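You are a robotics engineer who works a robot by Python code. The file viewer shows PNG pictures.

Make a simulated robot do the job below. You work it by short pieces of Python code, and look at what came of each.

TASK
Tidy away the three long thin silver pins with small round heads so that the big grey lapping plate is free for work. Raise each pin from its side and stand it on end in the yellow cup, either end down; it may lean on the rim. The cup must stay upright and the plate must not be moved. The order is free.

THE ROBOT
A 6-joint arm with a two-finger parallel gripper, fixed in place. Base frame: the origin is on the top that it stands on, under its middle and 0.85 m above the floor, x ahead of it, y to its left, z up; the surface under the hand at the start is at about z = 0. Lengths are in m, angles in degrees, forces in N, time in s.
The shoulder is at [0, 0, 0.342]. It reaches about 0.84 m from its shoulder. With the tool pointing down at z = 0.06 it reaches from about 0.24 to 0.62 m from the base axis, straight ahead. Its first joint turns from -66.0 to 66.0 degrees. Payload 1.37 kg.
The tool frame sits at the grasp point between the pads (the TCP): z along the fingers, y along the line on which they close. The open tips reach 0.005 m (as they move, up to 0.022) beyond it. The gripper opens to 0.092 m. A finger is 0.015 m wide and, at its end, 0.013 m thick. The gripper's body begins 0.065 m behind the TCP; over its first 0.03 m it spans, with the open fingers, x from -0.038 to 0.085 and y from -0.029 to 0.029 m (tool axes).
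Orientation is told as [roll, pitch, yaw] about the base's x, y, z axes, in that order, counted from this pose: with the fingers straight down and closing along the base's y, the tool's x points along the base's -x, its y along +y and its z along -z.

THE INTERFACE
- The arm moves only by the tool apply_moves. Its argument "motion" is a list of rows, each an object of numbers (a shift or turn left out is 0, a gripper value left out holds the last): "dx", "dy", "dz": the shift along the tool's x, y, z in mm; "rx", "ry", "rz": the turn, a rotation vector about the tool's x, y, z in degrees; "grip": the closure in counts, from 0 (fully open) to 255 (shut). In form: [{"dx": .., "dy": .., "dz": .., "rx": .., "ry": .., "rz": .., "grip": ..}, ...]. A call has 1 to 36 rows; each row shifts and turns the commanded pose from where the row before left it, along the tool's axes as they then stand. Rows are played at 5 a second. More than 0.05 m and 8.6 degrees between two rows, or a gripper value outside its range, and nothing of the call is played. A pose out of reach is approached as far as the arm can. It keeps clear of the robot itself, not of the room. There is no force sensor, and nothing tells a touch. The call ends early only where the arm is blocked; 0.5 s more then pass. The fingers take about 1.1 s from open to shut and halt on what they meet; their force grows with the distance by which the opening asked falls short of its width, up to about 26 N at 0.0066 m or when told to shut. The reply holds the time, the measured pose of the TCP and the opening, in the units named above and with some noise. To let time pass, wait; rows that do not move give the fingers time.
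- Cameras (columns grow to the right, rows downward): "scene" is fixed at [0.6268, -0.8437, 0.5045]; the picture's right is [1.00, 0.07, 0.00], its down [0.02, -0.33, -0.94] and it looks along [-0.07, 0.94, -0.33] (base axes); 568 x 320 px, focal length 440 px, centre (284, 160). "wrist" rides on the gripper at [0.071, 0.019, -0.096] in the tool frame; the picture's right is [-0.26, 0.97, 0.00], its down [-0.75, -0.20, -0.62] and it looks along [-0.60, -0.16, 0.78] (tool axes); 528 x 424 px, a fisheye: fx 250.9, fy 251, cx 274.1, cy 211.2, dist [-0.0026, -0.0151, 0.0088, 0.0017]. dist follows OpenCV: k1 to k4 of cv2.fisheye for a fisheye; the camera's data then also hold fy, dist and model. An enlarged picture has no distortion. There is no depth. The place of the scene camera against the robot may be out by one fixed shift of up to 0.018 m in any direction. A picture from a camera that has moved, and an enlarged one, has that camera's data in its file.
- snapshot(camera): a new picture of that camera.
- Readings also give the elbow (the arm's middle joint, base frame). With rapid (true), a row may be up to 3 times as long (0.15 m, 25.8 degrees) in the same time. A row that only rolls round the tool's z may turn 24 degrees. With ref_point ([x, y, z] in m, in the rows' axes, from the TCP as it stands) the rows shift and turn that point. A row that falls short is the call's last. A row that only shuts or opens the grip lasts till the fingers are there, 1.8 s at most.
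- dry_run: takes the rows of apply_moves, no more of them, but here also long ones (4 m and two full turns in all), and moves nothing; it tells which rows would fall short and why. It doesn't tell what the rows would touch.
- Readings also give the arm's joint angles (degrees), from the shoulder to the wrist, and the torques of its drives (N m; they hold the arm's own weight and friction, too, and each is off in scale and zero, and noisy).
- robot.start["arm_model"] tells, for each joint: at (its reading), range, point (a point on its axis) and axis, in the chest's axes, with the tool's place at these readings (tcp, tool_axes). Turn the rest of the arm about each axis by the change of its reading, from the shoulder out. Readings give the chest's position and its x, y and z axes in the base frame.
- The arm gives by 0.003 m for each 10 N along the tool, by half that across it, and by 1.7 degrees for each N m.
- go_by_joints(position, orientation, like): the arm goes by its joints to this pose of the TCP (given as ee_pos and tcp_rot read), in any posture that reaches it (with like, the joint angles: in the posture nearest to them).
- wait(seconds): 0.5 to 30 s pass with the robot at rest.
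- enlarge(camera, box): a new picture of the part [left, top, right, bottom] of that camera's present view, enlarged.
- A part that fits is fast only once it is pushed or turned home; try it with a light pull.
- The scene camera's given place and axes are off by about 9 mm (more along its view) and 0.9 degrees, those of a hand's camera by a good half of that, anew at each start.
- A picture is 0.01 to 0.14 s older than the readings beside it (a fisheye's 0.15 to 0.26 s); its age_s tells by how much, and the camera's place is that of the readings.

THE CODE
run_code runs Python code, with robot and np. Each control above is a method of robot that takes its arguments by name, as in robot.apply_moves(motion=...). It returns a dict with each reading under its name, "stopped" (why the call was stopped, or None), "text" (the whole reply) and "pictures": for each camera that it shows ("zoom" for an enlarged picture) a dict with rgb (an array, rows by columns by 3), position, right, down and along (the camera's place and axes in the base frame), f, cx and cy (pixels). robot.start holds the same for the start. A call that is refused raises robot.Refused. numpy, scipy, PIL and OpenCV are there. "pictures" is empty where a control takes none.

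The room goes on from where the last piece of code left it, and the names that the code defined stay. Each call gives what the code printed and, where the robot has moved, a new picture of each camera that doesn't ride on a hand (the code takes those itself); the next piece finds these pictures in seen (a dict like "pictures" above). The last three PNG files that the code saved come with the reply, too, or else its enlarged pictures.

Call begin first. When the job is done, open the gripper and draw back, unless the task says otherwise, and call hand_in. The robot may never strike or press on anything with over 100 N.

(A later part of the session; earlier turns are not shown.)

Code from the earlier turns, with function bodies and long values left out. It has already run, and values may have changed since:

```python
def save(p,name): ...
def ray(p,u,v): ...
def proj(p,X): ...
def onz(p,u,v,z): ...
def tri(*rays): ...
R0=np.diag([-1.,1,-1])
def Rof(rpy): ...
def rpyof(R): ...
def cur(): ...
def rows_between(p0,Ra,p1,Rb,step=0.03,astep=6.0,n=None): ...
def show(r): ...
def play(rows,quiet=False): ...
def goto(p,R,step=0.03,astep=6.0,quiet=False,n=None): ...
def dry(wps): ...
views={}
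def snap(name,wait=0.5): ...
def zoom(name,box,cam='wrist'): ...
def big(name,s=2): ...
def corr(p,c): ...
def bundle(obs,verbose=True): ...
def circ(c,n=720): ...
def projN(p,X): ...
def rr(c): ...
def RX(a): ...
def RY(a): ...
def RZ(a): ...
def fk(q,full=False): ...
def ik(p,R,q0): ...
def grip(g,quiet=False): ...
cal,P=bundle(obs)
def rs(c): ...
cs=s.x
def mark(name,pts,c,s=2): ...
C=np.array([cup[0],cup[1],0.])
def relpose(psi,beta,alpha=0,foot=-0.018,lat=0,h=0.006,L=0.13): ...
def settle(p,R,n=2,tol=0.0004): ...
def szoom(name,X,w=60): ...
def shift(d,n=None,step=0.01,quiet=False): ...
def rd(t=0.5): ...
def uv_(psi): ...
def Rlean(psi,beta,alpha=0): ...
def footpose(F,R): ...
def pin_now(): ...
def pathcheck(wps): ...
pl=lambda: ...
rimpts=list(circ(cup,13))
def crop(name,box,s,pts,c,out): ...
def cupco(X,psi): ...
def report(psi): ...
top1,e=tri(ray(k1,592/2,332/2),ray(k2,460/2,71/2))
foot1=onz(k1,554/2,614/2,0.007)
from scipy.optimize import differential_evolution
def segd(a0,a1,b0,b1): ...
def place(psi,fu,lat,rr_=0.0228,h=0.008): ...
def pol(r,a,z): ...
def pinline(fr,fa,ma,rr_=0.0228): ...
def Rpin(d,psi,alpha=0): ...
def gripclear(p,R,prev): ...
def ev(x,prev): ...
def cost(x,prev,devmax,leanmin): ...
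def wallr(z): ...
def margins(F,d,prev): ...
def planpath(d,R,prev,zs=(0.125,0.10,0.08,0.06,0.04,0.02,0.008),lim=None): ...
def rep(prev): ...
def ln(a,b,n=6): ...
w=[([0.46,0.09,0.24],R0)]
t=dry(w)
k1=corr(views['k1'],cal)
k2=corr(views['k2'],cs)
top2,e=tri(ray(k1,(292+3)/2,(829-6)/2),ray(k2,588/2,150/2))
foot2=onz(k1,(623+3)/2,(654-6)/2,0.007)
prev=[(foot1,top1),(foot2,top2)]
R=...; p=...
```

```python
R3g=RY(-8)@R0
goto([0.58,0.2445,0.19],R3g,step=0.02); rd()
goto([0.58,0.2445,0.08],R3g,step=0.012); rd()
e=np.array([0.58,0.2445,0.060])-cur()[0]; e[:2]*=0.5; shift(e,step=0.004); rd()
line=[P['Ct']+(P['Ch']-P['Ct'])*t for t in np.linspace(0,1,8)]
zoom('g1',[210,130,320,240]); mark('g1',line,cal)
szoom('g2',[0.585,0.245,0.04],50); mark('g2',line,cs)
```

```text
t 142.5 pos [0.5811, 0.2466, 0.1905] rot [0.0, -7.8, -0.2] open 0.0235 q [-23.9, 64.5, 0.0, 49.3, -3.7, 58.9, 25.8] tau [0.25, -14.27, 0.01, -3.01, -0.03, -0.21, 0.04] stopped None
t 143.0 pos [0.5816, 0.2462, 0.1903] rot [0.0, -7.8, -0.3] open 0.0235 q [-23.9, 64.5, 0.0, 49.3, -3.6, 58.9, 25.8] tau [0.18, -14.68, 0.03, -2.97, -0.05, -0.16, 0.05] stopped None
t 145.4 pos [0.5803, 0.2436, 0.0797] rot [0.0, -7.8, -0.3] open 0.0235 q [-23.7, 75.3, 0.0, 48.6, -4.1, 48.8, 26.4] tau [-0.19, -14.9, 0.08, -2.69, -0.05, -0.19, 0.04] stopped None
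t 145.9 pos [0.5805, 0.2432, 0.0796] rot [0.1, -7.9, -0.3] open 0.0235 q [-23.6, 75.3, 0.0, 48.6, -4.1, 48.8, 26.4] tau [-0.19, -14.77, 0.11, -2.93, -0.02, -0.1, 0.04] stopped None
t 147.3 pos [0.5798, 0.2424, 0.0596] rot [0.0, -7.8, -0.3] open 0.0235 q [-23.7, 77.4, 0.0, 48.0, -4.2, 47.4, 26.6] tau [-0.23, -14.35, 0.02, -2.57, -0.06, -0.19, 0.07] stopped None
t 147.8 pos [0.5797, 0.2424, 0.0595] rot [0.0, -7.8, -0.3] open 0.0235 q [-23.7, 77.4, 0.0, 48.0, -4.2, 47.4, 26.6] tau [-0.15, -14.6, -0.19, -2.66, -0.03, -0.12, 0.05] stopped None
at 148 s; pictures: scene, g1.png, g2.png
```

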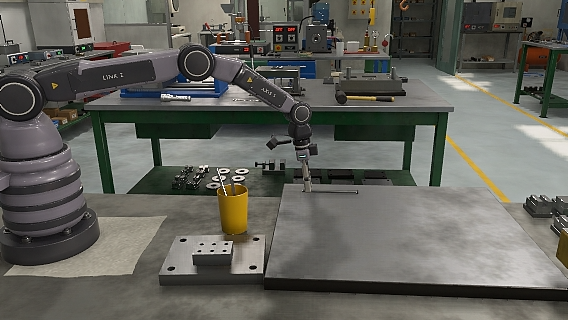

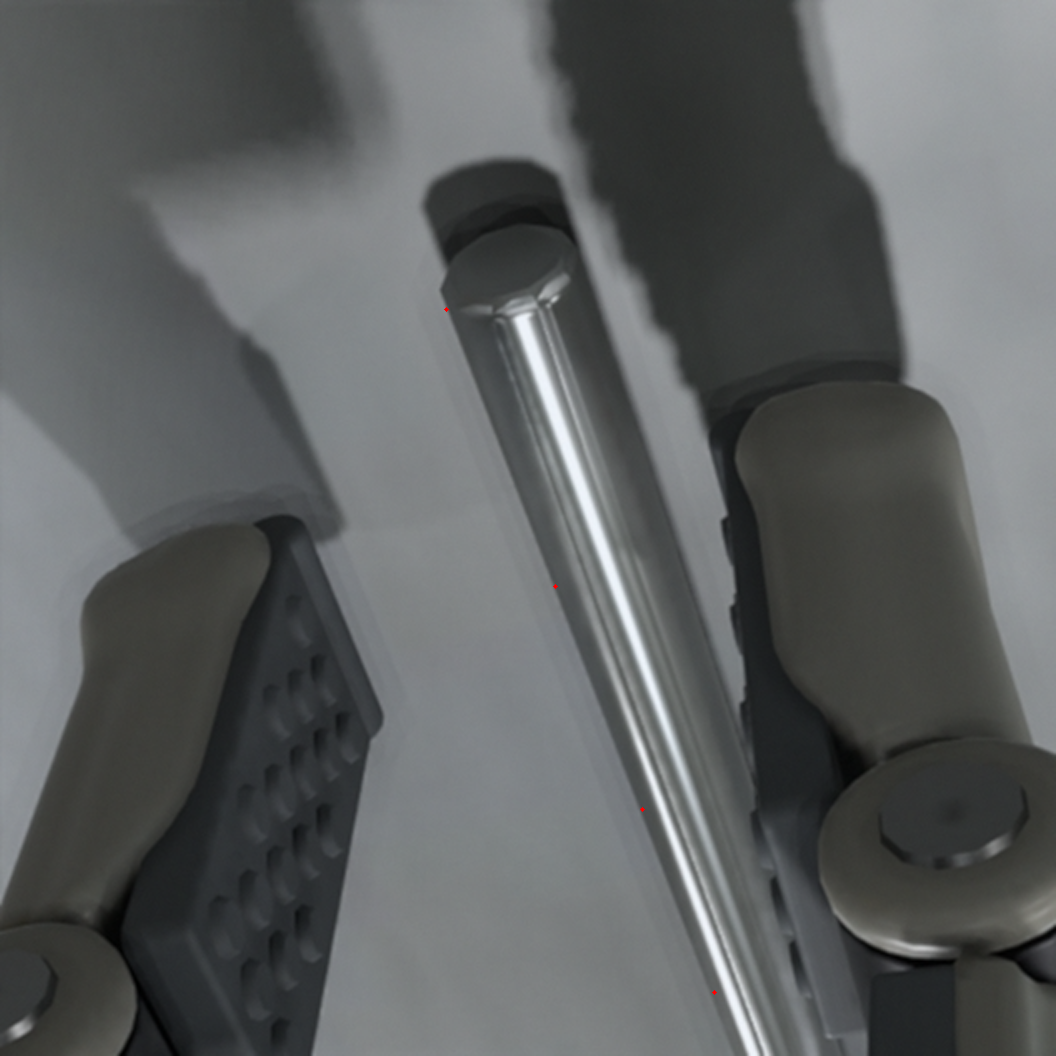

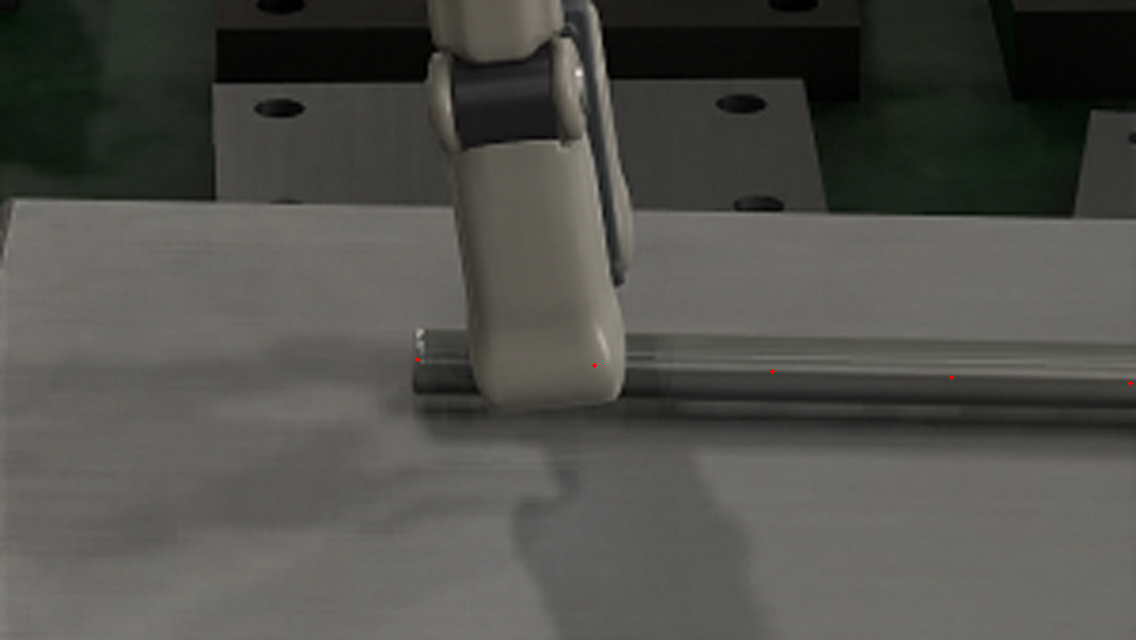

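```python
shift([0,0.0045,0],n=2); rd()
shift([0,0,-0.0055],n=4); rd()
zoom('g1',[210,130,320,240]); mark('g1',line,cal)
szoom('g2',[0.585,0.245,0.04],50); mark('g2',line,cs)
```

```text
t 148.5 pos [0.578, 0.2486, 0.0591] rot [0.1, -7.9, -0.3] open 0.0235 q [-24.1, 77.9, 0.0, 46.9, -4.2, 47.9, 27.0] tau [-0.24, -14.07, -0.1, -2.9, -0.04, -0.02, 0.11] stopped None
t 149.0 pos [0.5779, 0.2485, 0.0588] rot [0.1, -7.9, -0.3] open 0.0235 q [-24.1, 77.9, 0.0, 46.9, -4.2, 47.9, 27.0] tau [0.02, -14.65, -0.17, -2.59, -0.04, -0.13, 0.08] stopped None
t 150.1 pos [0.5792, 0.2469, 0.0538] rot [0.0, -7.8, -0.3] open 0.0235 q [-24.1, 78.5, 0.0, 46.6, -4.2, 47.7, 27.0] tau [-0.04, -14.47, -0.01, -2.95, -0.03, -0.2, 0.06] stopped None
t 150.6 pos [0.5793, 0.2469, 0.0539] rot [0.1, -7.8, -0.3] open 0.0235 q [-24.1, 78.5, 0.0, 46.6, -4.2, 47.7, 27.0] tau [-0.12, -14.88, -0.16, -2.83, -0.03, -0.1, 0.05] stopped None
at 151 s; pictures: scene, g1.png, g2.png
```

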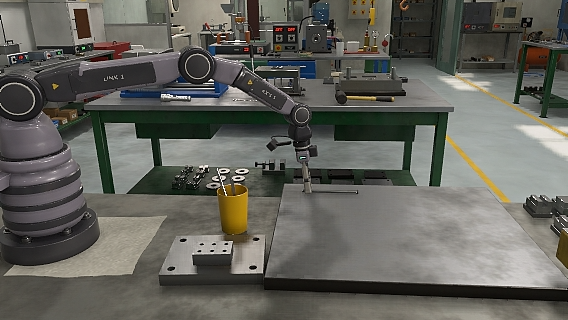

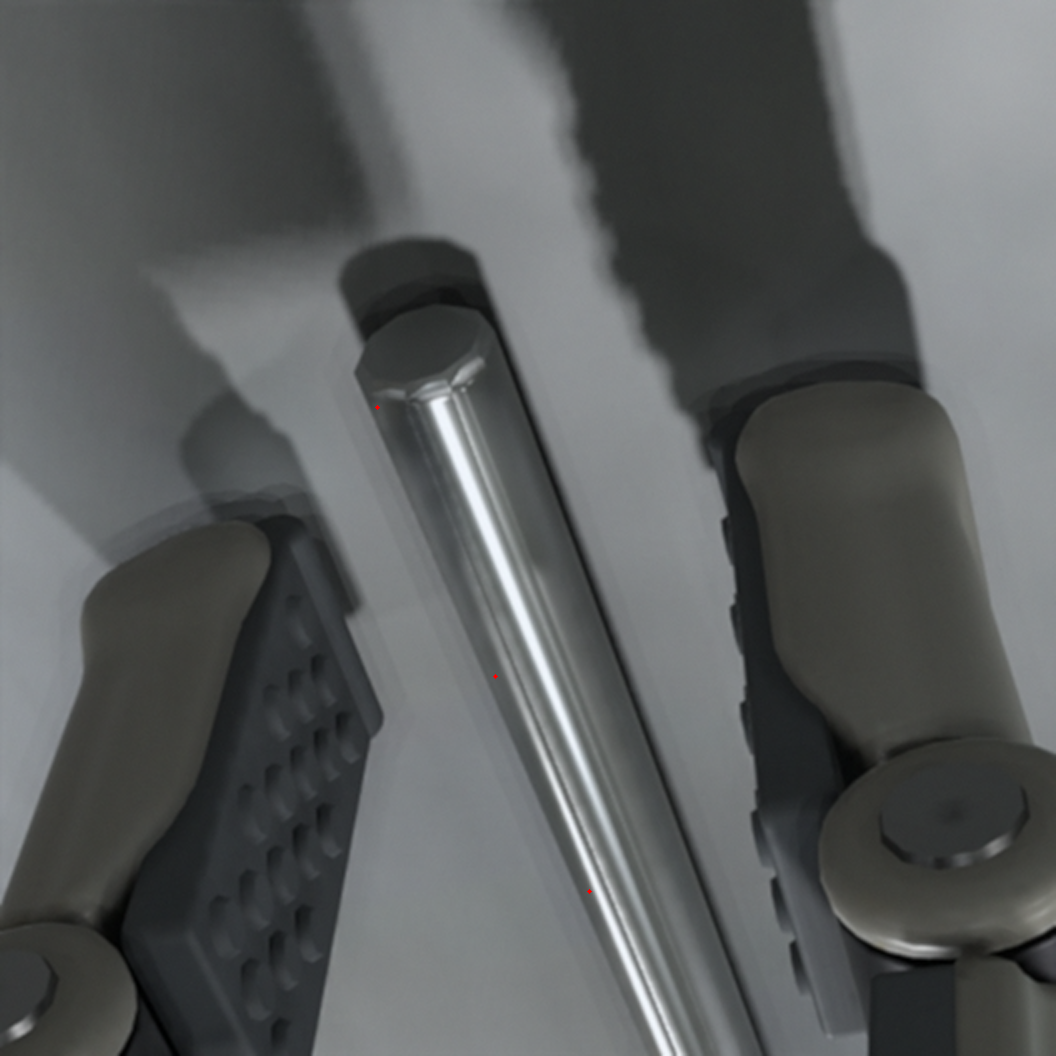

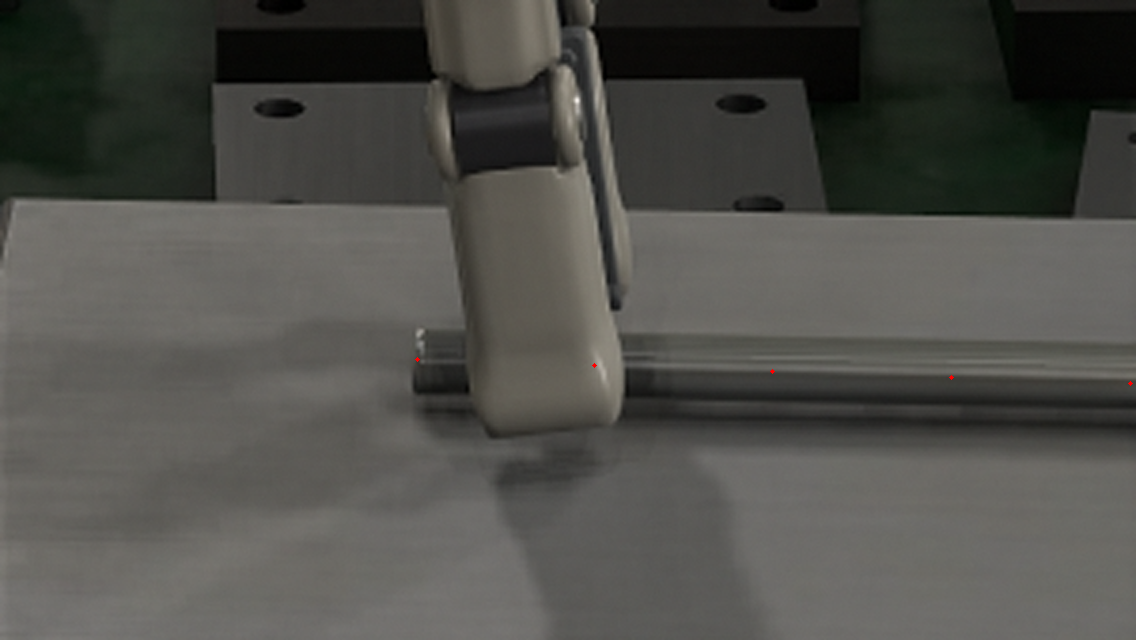

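```python
shift([0.001,0,-0.0025],n=2); rd()
szoom('g0',[0.585,0.245,0.04],50)
play([dict(grip=g) for g in (205,215,225,232,240,255)]+[dict(grip=255)]*3); r=rd(); gp=cur()
shift([0,0,0.015],step=0.003); rd(1.0)
zoom('g1',[210,130,320,240]); mark('g1',[],cal)
p,R=gp
held=dict(top=R.T@(np.array([0.5656,p[1],0.034])-p),foot=R.T@(np.array([0.7156,p[1],0.034])-p)); held['top'][1]=held['foot'][1]=0; print(held)
szoom('g2',[0.64,0.245,0.05],100); mark('g2',pl(),cs)
```

```text
t 151.3 pos [0.5802, 0.2477, 0.0515] rot [0.1, -7.9, -0.3] open 0.0235 q [-24.1, 79.2, 0.0, 45.4, -4.2, 48.1, 26.9] tau [0.0, -14.35, -0.03, -2.99, -0.04, -0.06, 0.06] stopped None
t 151.8 pos [0.5801, 0.2477, 0.0515] rot [0.1, -7.8, -0.3] open 0.0235 q [-24.1, 79.2, 0.0, 45.4, -4.2, 48.1, 26.9] tau [-0.09, -14.83, -0.03, -2.56, -0.03, -0.12, 0.09] stopped None
t 154.2 pos [0.5801, 0.2477, 0.0515] rot [0.1, -8.0, 0.3] open 0.0113 q [-24.0, 79.2, 0.0, 45.5, -4.1, 48.1, 26.3] tau [-0.1, -14.84, -0.01, -2.89, -0.05, -0.18, 0.08] stopped None
t 154.7 pos [0.5801, 0.2477, 0.0515] rot [0.0, -8.0, 0.3] open 0.0113 q [-24.0, 79.2, 0.0, 45.5, -4.1, 48.1, 26.3] tau [-0.05, -14.6, -0.21, -2.85, 0.01, -0.02, 0.05] stopped None
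t 156.2 pos [0.5809, 0.2481, 0.0666] rot [0.1, -7.9, 0.3] open 0.0113 q [-24.0, 77.2, 0.0, 46.9, -4.0, 48.6, 26.2] tau [-0.01, -15.15, -0.12, -2.85, -0.07, -0.09, 0.05] stopped None
t 157.2 pos [0.5809, 0.2481, 0.0665] rot [0.0, -7.9, 0.3] open 0.0113 q [-24.0, 77.2, 0.0, 46.9, -4.1, 48.6, 26.2] tau [-0.14, -15.15, -0.03, -3.1, -0.05, -0.17, 0.08] stopped None
{'top': array([0.0168, 0.    , 0.0153]), 'foot': array([-0.1317,  0.    ,  0.0362])}
at 157 s; pictures: scene, g0.png, g1.png, g2.png
```

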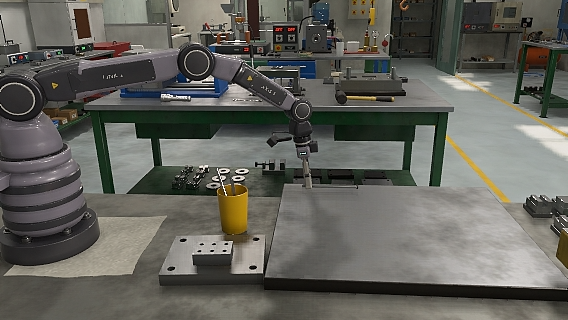

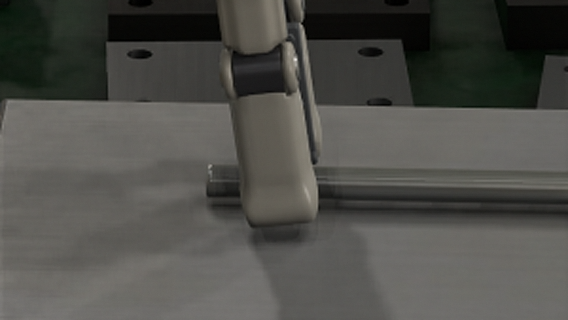

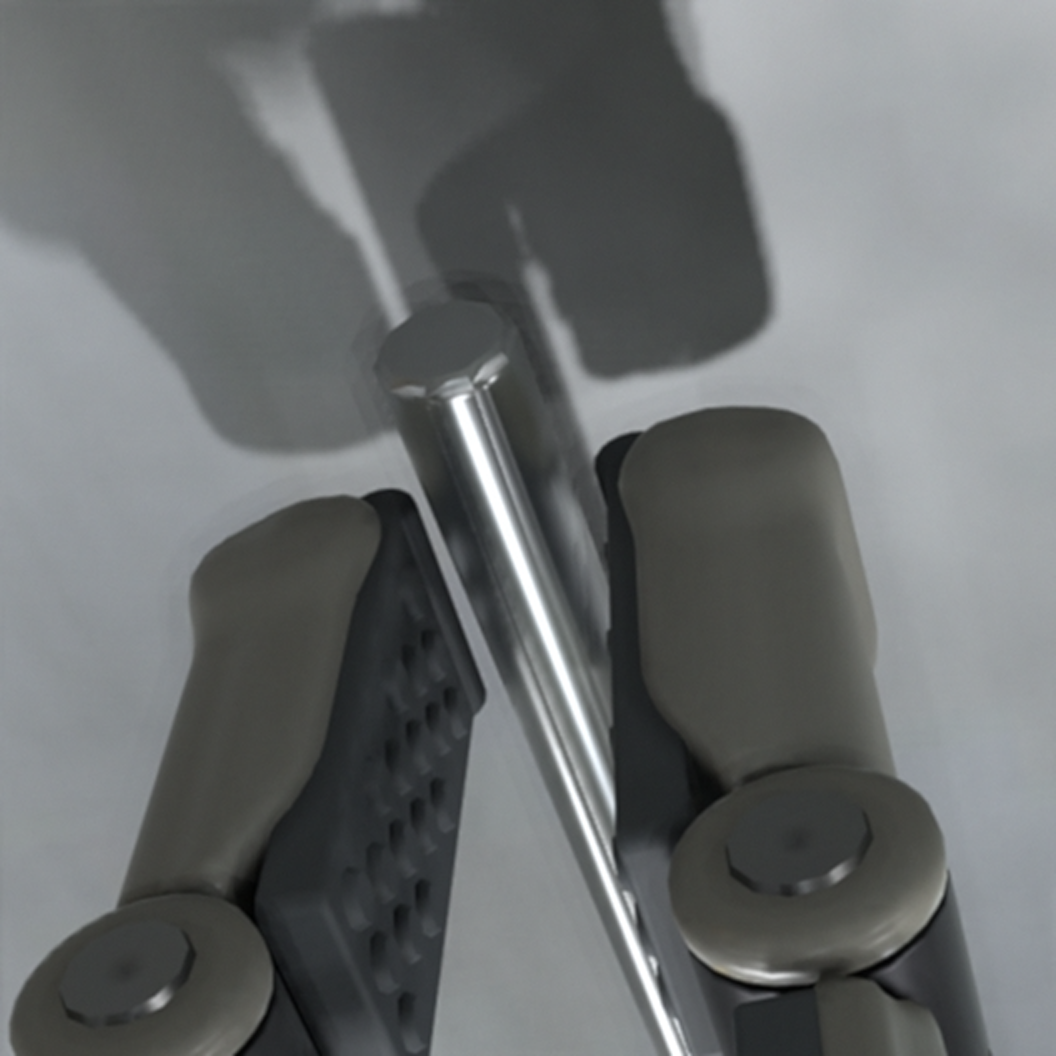

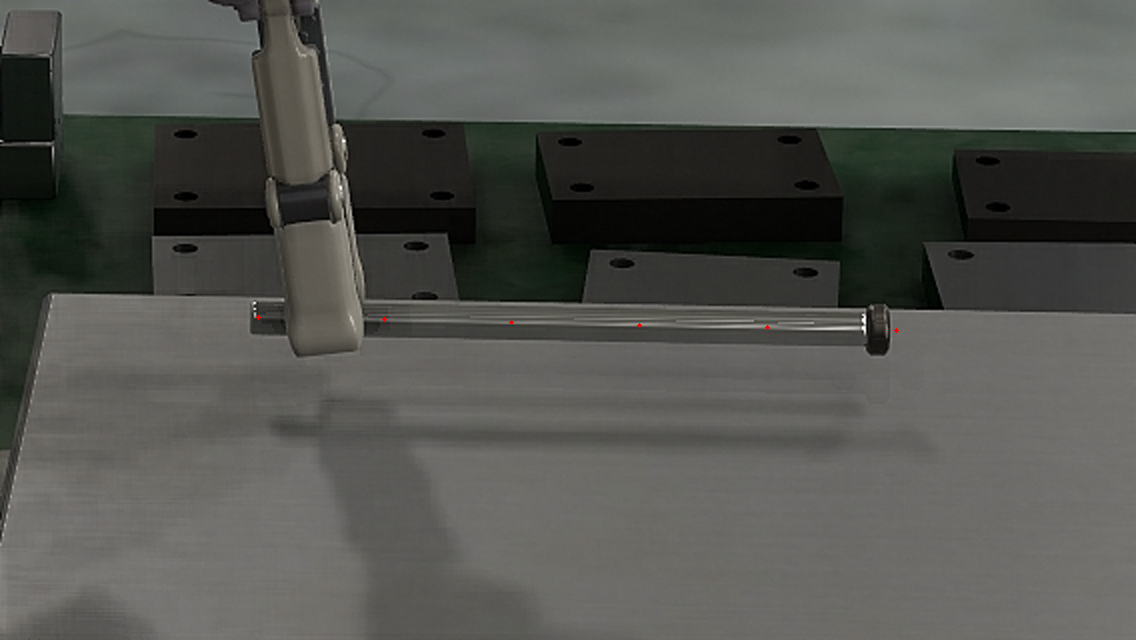

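```python
held['top']=held['top']+[0.0007,0,0]; held['foot']=held['foot']+[0.0007,0,0]
dt=(held['top']-held['foot']); dt/=np.linalg.norm(dt)
Q=np.array([dt,[0,1,0],np.cross(dt,[0,1,0])]); print(Q@dt,np.linalg.det(Q))
F3,T3=pinline(0.0165,98,3); d3=(T3-F3)/0.15
for psi in (-40,-50,-60,-70,-80,-90):
    R=Rpin(d3,psi)@Q; print(psi,[round(gripclear(F3+[0,0,dz]-R@held['foot'],R,prev),4) for dz in (0,0.01,0.03)])
R3=Rpin(d3,-65)@Q
print(F3-C,d3,margins(F3,d3,prev))
path3=planpath(d3,R3,prev)
wps=[([0.54,0.18,0.32],R3g),footpose(np.r_[path3[0][:2],0.19],R3)]
pathcheck(wps); print(dry(wps+[footpose(F3,R3)]))
```

```text
[ 1.  0. -0.] 1.0
-40 [np.float64(0.0033), np.float64(0.0059), np.float64(0.0118)]
-50 [np.float64(0.0043), np.float64(0.0073), np.float64(0.0138)]
-60 [np.float64(0.0077), np.float64(0.0107), np.float64(0.0173)]
-70 [np.float64(0.0119), np.float64(0.015), np.float64(0.0215)]
-80 [np.float64(0.0164), np.float64(0.0195), np.float64(0.026)]
-90 [np.float64(0.0204), np.float64(0.0235), np.float64(0.0297)]
[-0.0023  0.0163  0.008 ] [ 0.2606 -0.1575  0.9525] (np.float64(0.004087088061834131), np.float64(0.0042301255230125425), np.float64(0.0028999999999999825))
0.125 [0.002 0.002 0.125] [0.0221 0.0232 0.0229] 0.0926
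0.1 [0.007 0.005 0.1  ] [0.0167 0.0174 0.0171] 0.0691
0.08 [0.008 0.007 0.08 ] [0.012  0.0142 0.0118] 0.0502
0.06 [0.005 0.015 0.06 ] [0.0078 0.0079 0.0077] 0.0343
0.04 [0.002 0.016 0.04 ] [0.006  0.0064 0.0064] 0.0203
0.02 [-0.001  0.016  0.02 ] [0.0045 0.0054 0.0047] 0.0131
0.008 [-0.003  0.017  0.008] [0.0043 0.0035 0.0036] 0.0104
[0.573 0.234 0.117] foot [0.707 0.235 0.099] [-23.  69.   0.  56.  -4.  48.  25.] 0.0
[0.565 0.221 0.168] foot [0.699 0.221 0.15 ] [-22.  61.   0.  62.  -4.  50.  24.] 0.0
[0.556 0.207 0.219] foot [0.691 0.208 0.201] [-21.  54.   0.  66.  -4.  53.  23.] 0.0
[0.548 0.194 0.269] foot [0.683 0.194 0.252] [-20.  49.   0.  67.  -3.  57.  22.] 0.0
[0.54 0.18 0.32] foot [0.675 0.18  0.302] [-19.  43.   0.  67.  -3.  62.  20.] 0.0
[0.52  0.161 0.321] foot [0.641 0.199 0.272] [-21.  47.   0.  60. -12.  79.   3.] 0.0
[0.499 0.142 0.321] foot [0.59  0.203 0.24 ] [-24.  49.   0.  61. -23.  88. -14.] 0.0
[0.479 0.124 0.322] foot [0.528 0.185 0.211] [-28.  47.   0.  70. -36.  89. -30.] 0.0
[0.458 0.105 0.322] foot [0.465 0.147 0.193] [-31.  44.   0.  84. -51.  86. -41.] 0.0
[0.438 0.086 0.323] foot [0.409 0.091 0.19 ] [-34.  40.   0. 102. -66.  81. -49.] 0.0
every row is in reach
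at 157 s; pictures: scene
```

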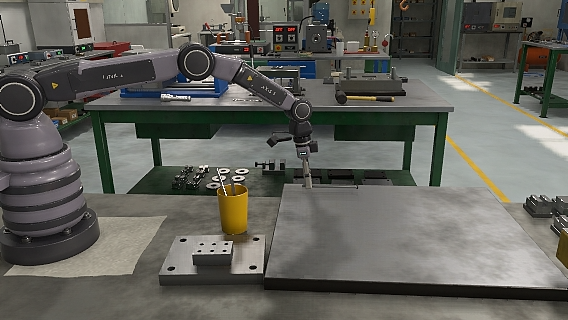

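```python
R3=Rpin(d3,-85)@Q
wps=[([0.54,0.18,0.32],R3g),footpose(np.r_[path3[0][:2],0.19],R3)]
pathcheck(wps); t=dry(wps+[footpose(F3,R3)]); print(t)
assert 'every row' in t
goto(*wps[0],step=0.015)
goto(*wps[1],step=0.012,astep=3.2)
goto(*footpose(path3[0],R3),step=0.008); rd(); rep(prev)
allp=lambda: pl()+rimpts+ln(foot1,top1)+ln(foot2,top2)
szoom('h2',[0.41,0.09,0.17],200); mark('h2',allp(),cs)
f,_=pin_now(); shift(path3[2]-f,step=0.006); rd(); rep(prev)
szoom('h1',[0.41,0.09,0.13],150); mark('h1',allp(),cs)
zoom('h0',[190,170,410,390]); mark('h0',allp(),cal)
```

```text
[0.573 0.234 0.117] foot [0.707 0.235 0.099] [-23.  69.   0.  56.  -4.  48.  25.] 0.0
[0.565 0.221 0.168] foot [0.699 0.221 0.15 ] [-22.  61.   0.  62.  -4.  50.  24.] 0.0
[0.556 0.207 0.219] foot [0.691 0.208 0.201] [-21.  54.   0.  66.  -4.  53.  23.] 0.0
[0.548 0.194 0.269] foot [0.683 0.194 0.252] [-20.  49.   0.  67.  -3.  57.  22.] 0.0
[0.54 0.18 0.32] foot [0.675 0.18  0.302] [-19.  43.   0.  67.  -3.  62.  20.] 0.0
[0.521 0.161 0.32 ] foot [0.642 0.194 0.267] [-20.  49.   0.  56.  -9.  83.   4.] 0.0
[0.501 0.143 0.321] foot [0.592 0.194 0.233] [-22.  54.   0.  50. -18.  98. -14.] 0.0
[0.482 0.124 0.321] foot [0.531 0.176 0.205] [-25.  55.   0.  54. -30. 104. -30.] 0.0
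[0.463 0.106 0.321] foot [0.468 0.141 0.19 ] [-28.  53.   0.  67. -43. 103. -44.] 0.0
[0.444 0.087 0.321] foot [0.409 0.091 0.19 ] [-31.  50.   0.  83. -55.  99. -54.] 0.0
every row is in reach
t 161.7 pos [0.5366, 0.1781, 0.3203] rot [0.2, -8.3, -0.3] open 0.0113 q [-19.1, 42.8, 0.0, 68.2, -2.9, 61.1, 20.6] tau [0.28, -12.3, -0.01, -3.29, 0.03, -0.11, 0.04] stopped None
t 170.4 pos [0.4449, 0.0867, 0.3214] rot [39.3, 66.8, 132.1] open 0.0113 q [-31.5, 49.9, 0.0, 82.8, -55.5, 99.0, -54.7] tau [-0.31, -12.43, 0.06, -2.2, -0.59, 0.49, 0.02] stopped None
t 172.6 pos [0.4446, 0.0882, 0.2565] rot [39.2, 66.8, 131.8] open 0.0113 q [-31.6, 57.0, 0.0, 83.0, -54.6, 94.9, -48.5] tau [0.02, -12.5, -0.02, -2.11, -0.4, 0.56, 0.04] stopped None
t 173.1 pos [0.4446, 0.0882, 0.2562] rot [39.3, 66.8, 131.8] open 0.0113 q [-31.6, 57.0, 0.0, 83.0, -54.6, 94.9, -48.5] tau [-0.07, -12.65, -0.12, -2.07, -0.45, 0.66, 0.08] stopped None
foot [0.003  0.0028 0.1247] d [ 0.2598 -0.1583  0.9526] margins [0.0226 0.0219 0.0216] grip 0.0938
t 175.1 pos [0.4479, 0.0923, 0.2122] rot [39.3, 66.8, 131.9] open 0.0113 q [-31.8, 62.8, 0.0, 80.3, -54.2, 93.3, -46.0] tau [-0.49, -13.43, -0.16, -1.65, -0.32, 0.61, 0.1] stopped None
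t 175.6 pos [0.4478, 0.0925, 0.2125] rot [39.3, 66.8, 131.8] open 0.0113 q [-31.8, 62.7, 0.0, 80.3, -54.2, 93.3, -46.0] tau [0.03, -13.15, -0.05, -2.09, -0.4, 0.63, 0.05] stopped None
foot [0.0062 0.0071 0.081 ] d [ 0.2598 -0.1583  0.9526] margins [0.0106 0.0155 0.0137] grip 0.0547
at 176 s; pictures: scene, h2.png, h1.png, h0.png
```

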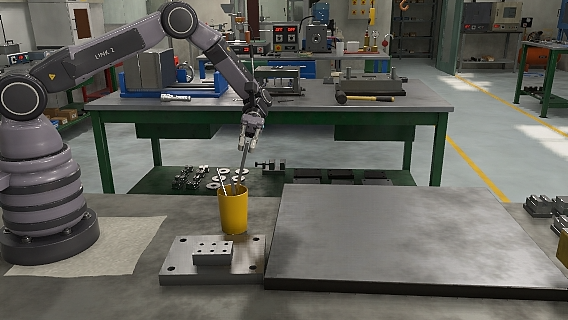

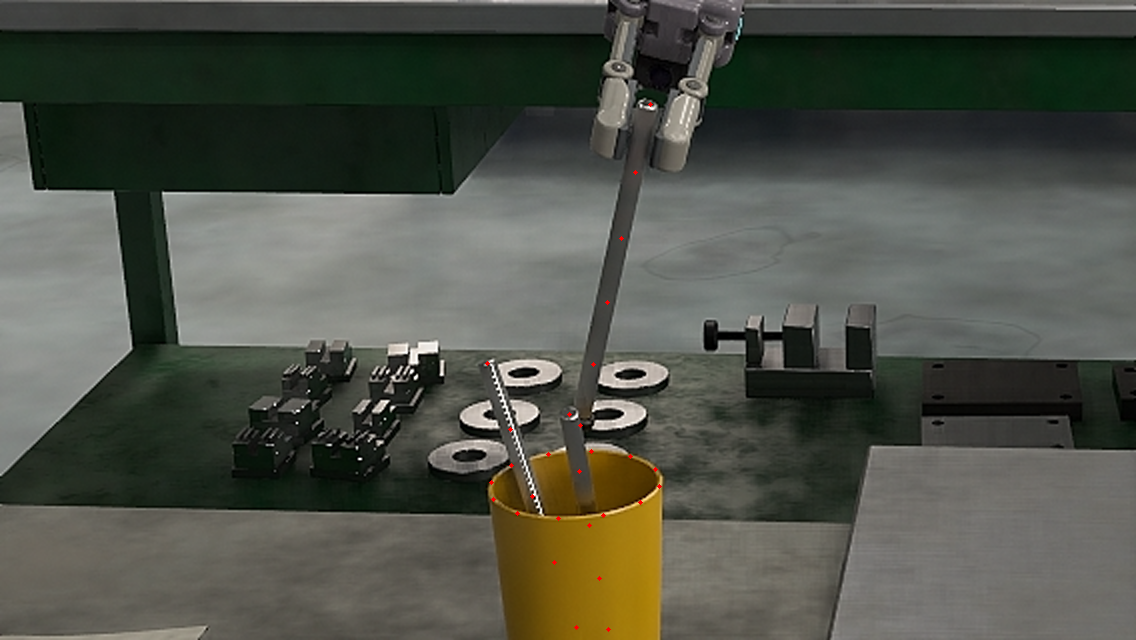

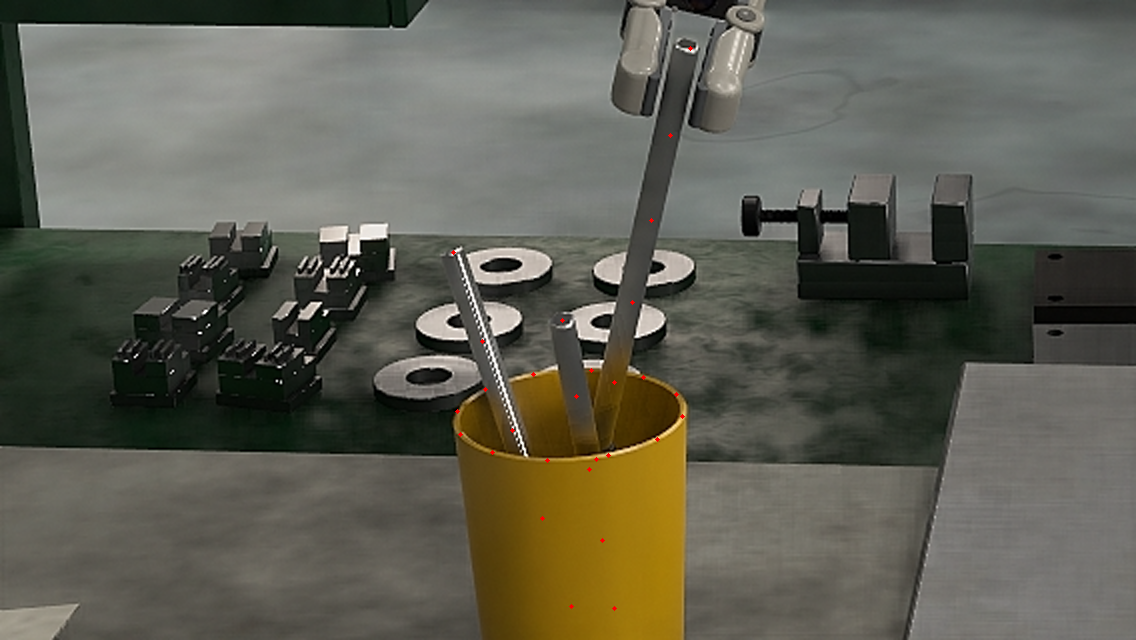

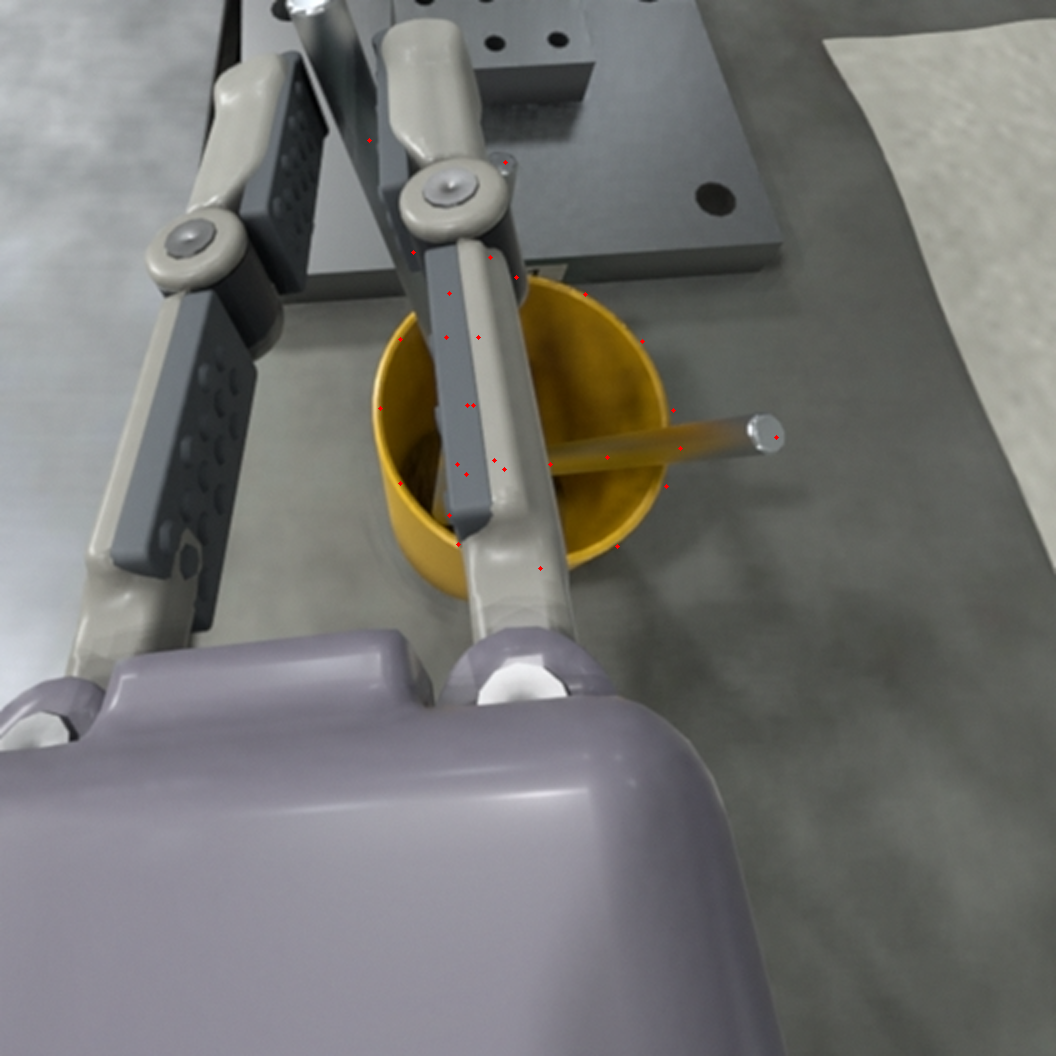

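```python
shift(C+[0.0045,0.013,0.06]-path3[2],step=0.004); rd(); rep(prev)
shift([-0.0025,0.003,-0.02],step=0.004); rd(); rep(prev)
f,_=pin_now(); e=np.array([-0.0025,0,-0.018])+0.4*(C+[0.002,0.016,0.04]-f); shift(e,step=0.003); rd(); rep(prev)
szoom('h1',[0.41,0.09,0.10],150); mark('h1',allp(),cs)
zoom('h0',[190,150,420,380]); mark('h0',allp(),cal)
```

```text
t 177.0 pos [0.4446, 0.0972, 0.1929] rot [39.3, 66.8, 131.8] open 0.0113 q [-32.4, 65.3, 0.0, 79.3, -53.7, 92.6, -44.5] tau [-0.18, -12.97, -0.05, -1.91, -0.43, 0.59, 0.11] stopped None
t 177.5 pos [0.4446, 0.0971, 0.193] rot [39.3, 66.8, 131.8] open 0.0113 q [-32.4, 65.3, 0.0, 79.3, -53.7, 92.6, -44.6] tau [0.01, -13.09, 0.01, -1.88, -0.37, 0.67, 0.05] stopped None
foot [0.003  0.0117 0.0615] d [ 0.2598 -0.1583  0.9526] margins [0.0044 0.0117 0.0113] grip 0.0395
t 179.0 pos [0.4424, 0.1022, 0.1738] rot [39.2, 66.8, 131.8] open 0.0113 q [-33.0, 67.9, 0.0, 78.1, -53.2, 92.1, -43.3] tau [-0.34, -13.0, -0.08, -1.65, -0.36, 0.69, 0.07] stopped None
t 179.5 pos [0.4423, 0.1021, 0.174] rot [39.3, 66.8, 131.8] open 0.0113 q [-33.0, 67.8, 0.0, 78.1, -53.2, 92.1, -43.3] tau [-0.03, -13.28, 0.01, -1.82, -0.39, 0.66, 0.05] stopped None
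foot [0.0007 0.0167 0.0425] d [ 0.2598 -0.1583  0.9526] margins [0.0059 0.006  0.0079] grip 0.0304
t 181.2 pos [0.4404, 0.1022, 0.1536] rot [39.4, 66.8, 132.0] open 0.0113 q [-33.0, 70.4, 0.0, 77.1, -53.1, 91.2, -42.1] tau [-0.29, -13.05, -0.01, -1.91, -0.36, 0.63, 0.07] stopped None
t 181.7 pos [0.4405, 0.1023, 0.1537] rot [39.3, 66.8, 131.8] open 0.0113 q [-33.0, 70.4, 0.0, 77.1, -53.1, 91.2, -42.1] tau [-0.1, -13.5, 0.0, -1.62, -0.38, 0.67, 0.04] stopped None
foot [-0.0011  0.0169  0.0222] d [ 0.2598 -0.1583  0.9526] margins [0.0052 0.0046 0.0053] grip 0.0235
at 182 s; pictures: scene, h1.png, h0.png
```

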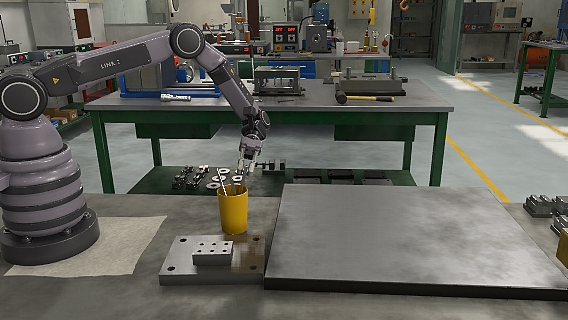

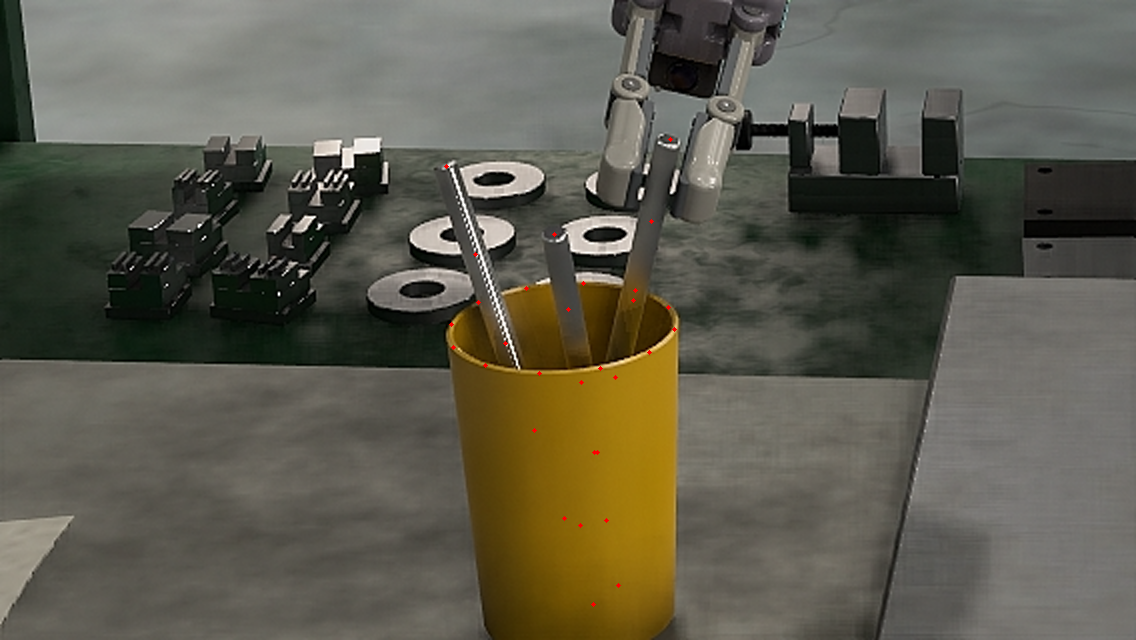

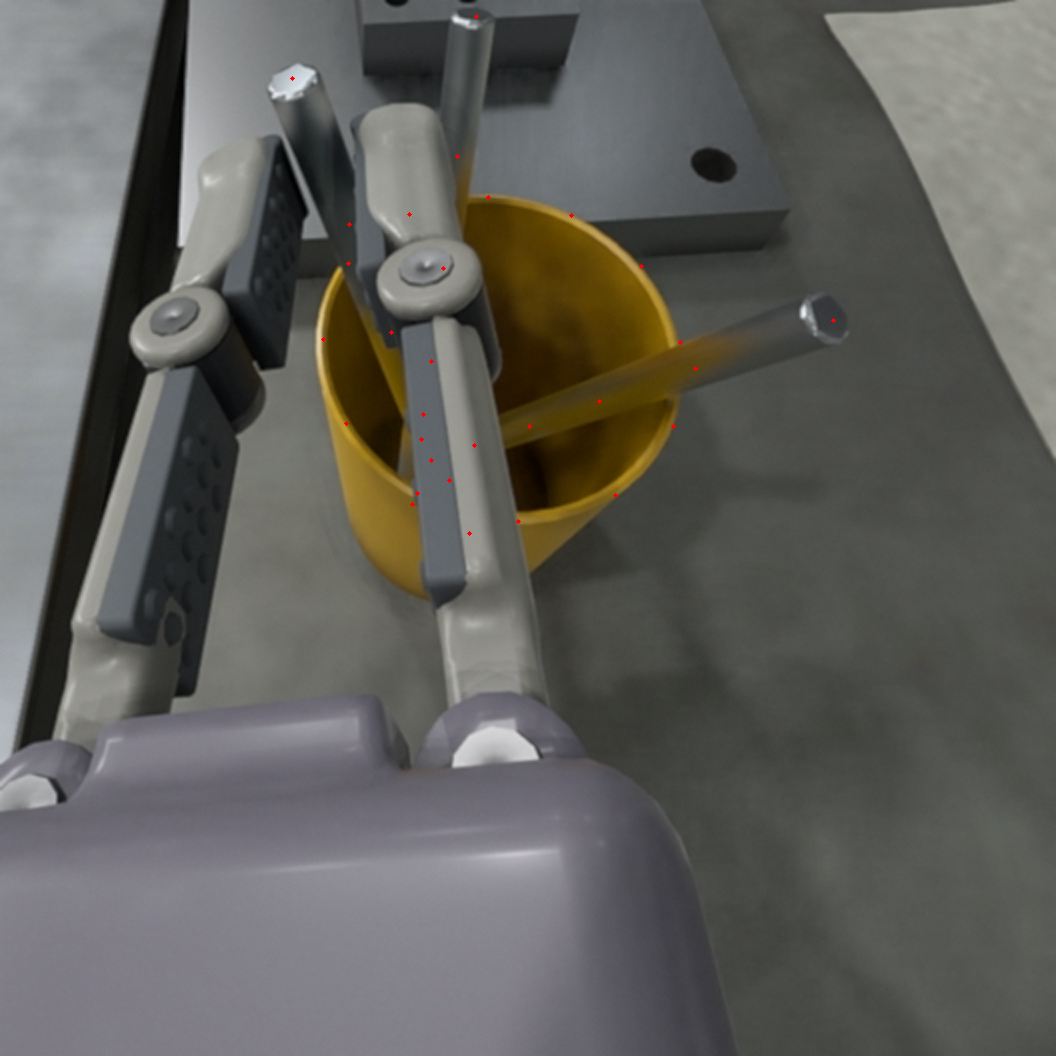

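```python
shift([-0.0005,-0.0003,-0.010],step=0.002); rd(); rep(prev)
f,_=pin_now(); shift([0,0,0.0068-f[2]],step=0.0015); rd(); rep(prev)
szoom('h1',[0.41,0.09,0.10],150); mark('h1',allp(),cs)
```

```text
t 183.2 pos [0.4391, 0.0998, 0.1431] rot [39.3, 66.8, 131.8] open 0.0113 q [-33.0, 71.6, 0.0, 76.7, -53.1, 90.7, -41.4] tau [-0.09, -12.9, -0.12, -1.86, -0.41, 0.63, 0.06] stopped None
t 183.7 pos [0.4392, 0.0999, 0.1432] rot [39.3, 66.8, 131.8] open 0.0113 q [-33.0, 71.6, 0.0, 76.7, -53.1, 90.7, -41.4] tau [-0.25, -13.51, 0.09, -1.9, -0.36, 0.68, 0.06] stopped None
foot [-0.0024  0.0145  0.0117] d [ 0.2598 -0.1583  0.9526] margins [0.0025 0.0062 0.0042] grip 0.018
t 184.8 pos [0.4392, 0.1009, 0.1381] rot [39.3, 66.8, 131.8] open 0.0113 q [-33.0, 72.3, 0.0, 76.3, -53.1, 90.5, -41.2] tau [0.15, -13.23, -0.08, -2.1, -0.42, 0.63, 0.08] stopped None
t 185.3 pos [0.4393, 0.1009, 0.1382] rot [39.3, 66.8, 131.8] open 0.0113 q [-33.0, 72.3, 0.0, 76.3, -53.1, 90.5, -41.2] tau [-0.09, -13.29, -0.3, -1.67, -0.38, 0.67, 0.03] stopped None
foot [-0.0023  0.0155  0.0067] d [ 0.2598 -0.1583  0.9526] margins [0.0034 0.005  0.0027] grip 0.0174
at 185 s; pictures: scene, h1.png
```

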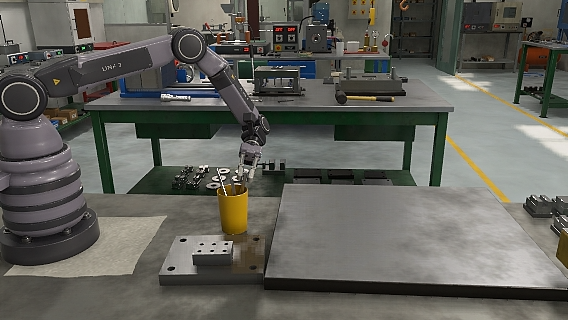

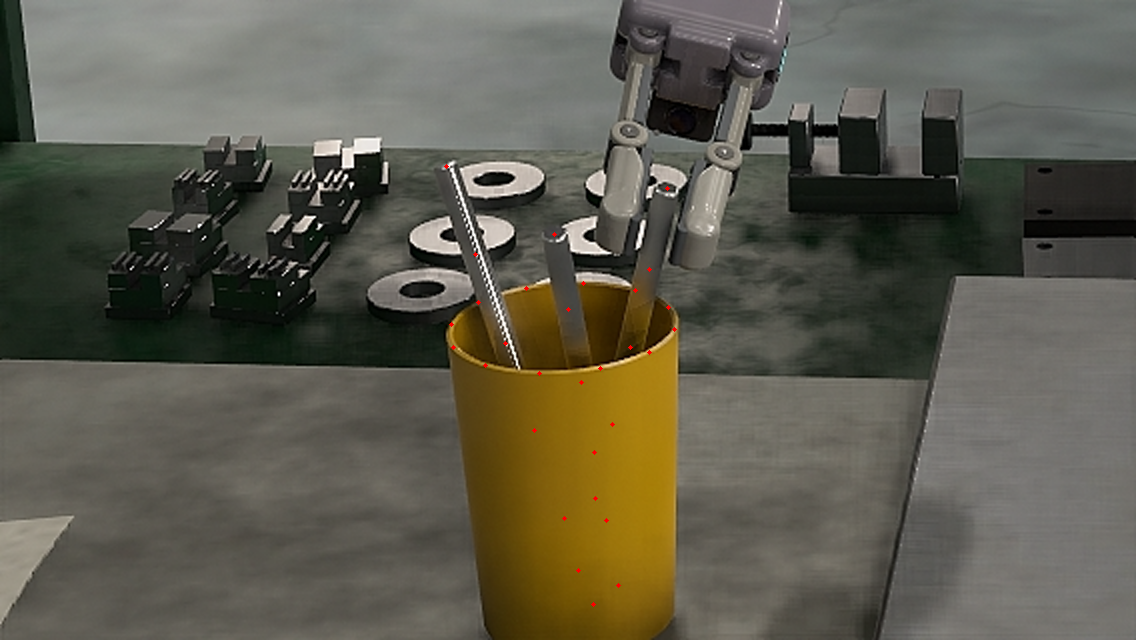

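```python
play([dict(grip=g) for g in (235,228,220,212,204,196,188,180,175)]); rd(1.5)
szoom('h1',[0.41,0.09,0.10],150); mark('h1',allp(),cs)
zoom('h0',[190,130,420,360]); mark('h0',allp(),cal)
```

```text
t 187.9 pos [0.4393, 0.1009, 0.1381] rot [39.3, 66.8, 131.7] open 0.0292 q [-33.0, 72.3, 0.0, 76.3, -53.1, 90.5, -41.2] tau [-0.02, -12.93, 0.2, -1.68, -0.35, 0.57, 0.05] stopped None
t 189.4 pos [0.4393, 0.1009, 0.1381] rot [39.3, 66.8, 131.7] open 0.0292 q [-33.0, 72.3, 0.0, 76.3, -53.1, 90.5, -41.2] tau [0.05, -13.04, 0.06, -1.65, -0.31, 0.61, 0.05] stopped None
at 189 s; pictures: scene, h1.png, h0.png
```

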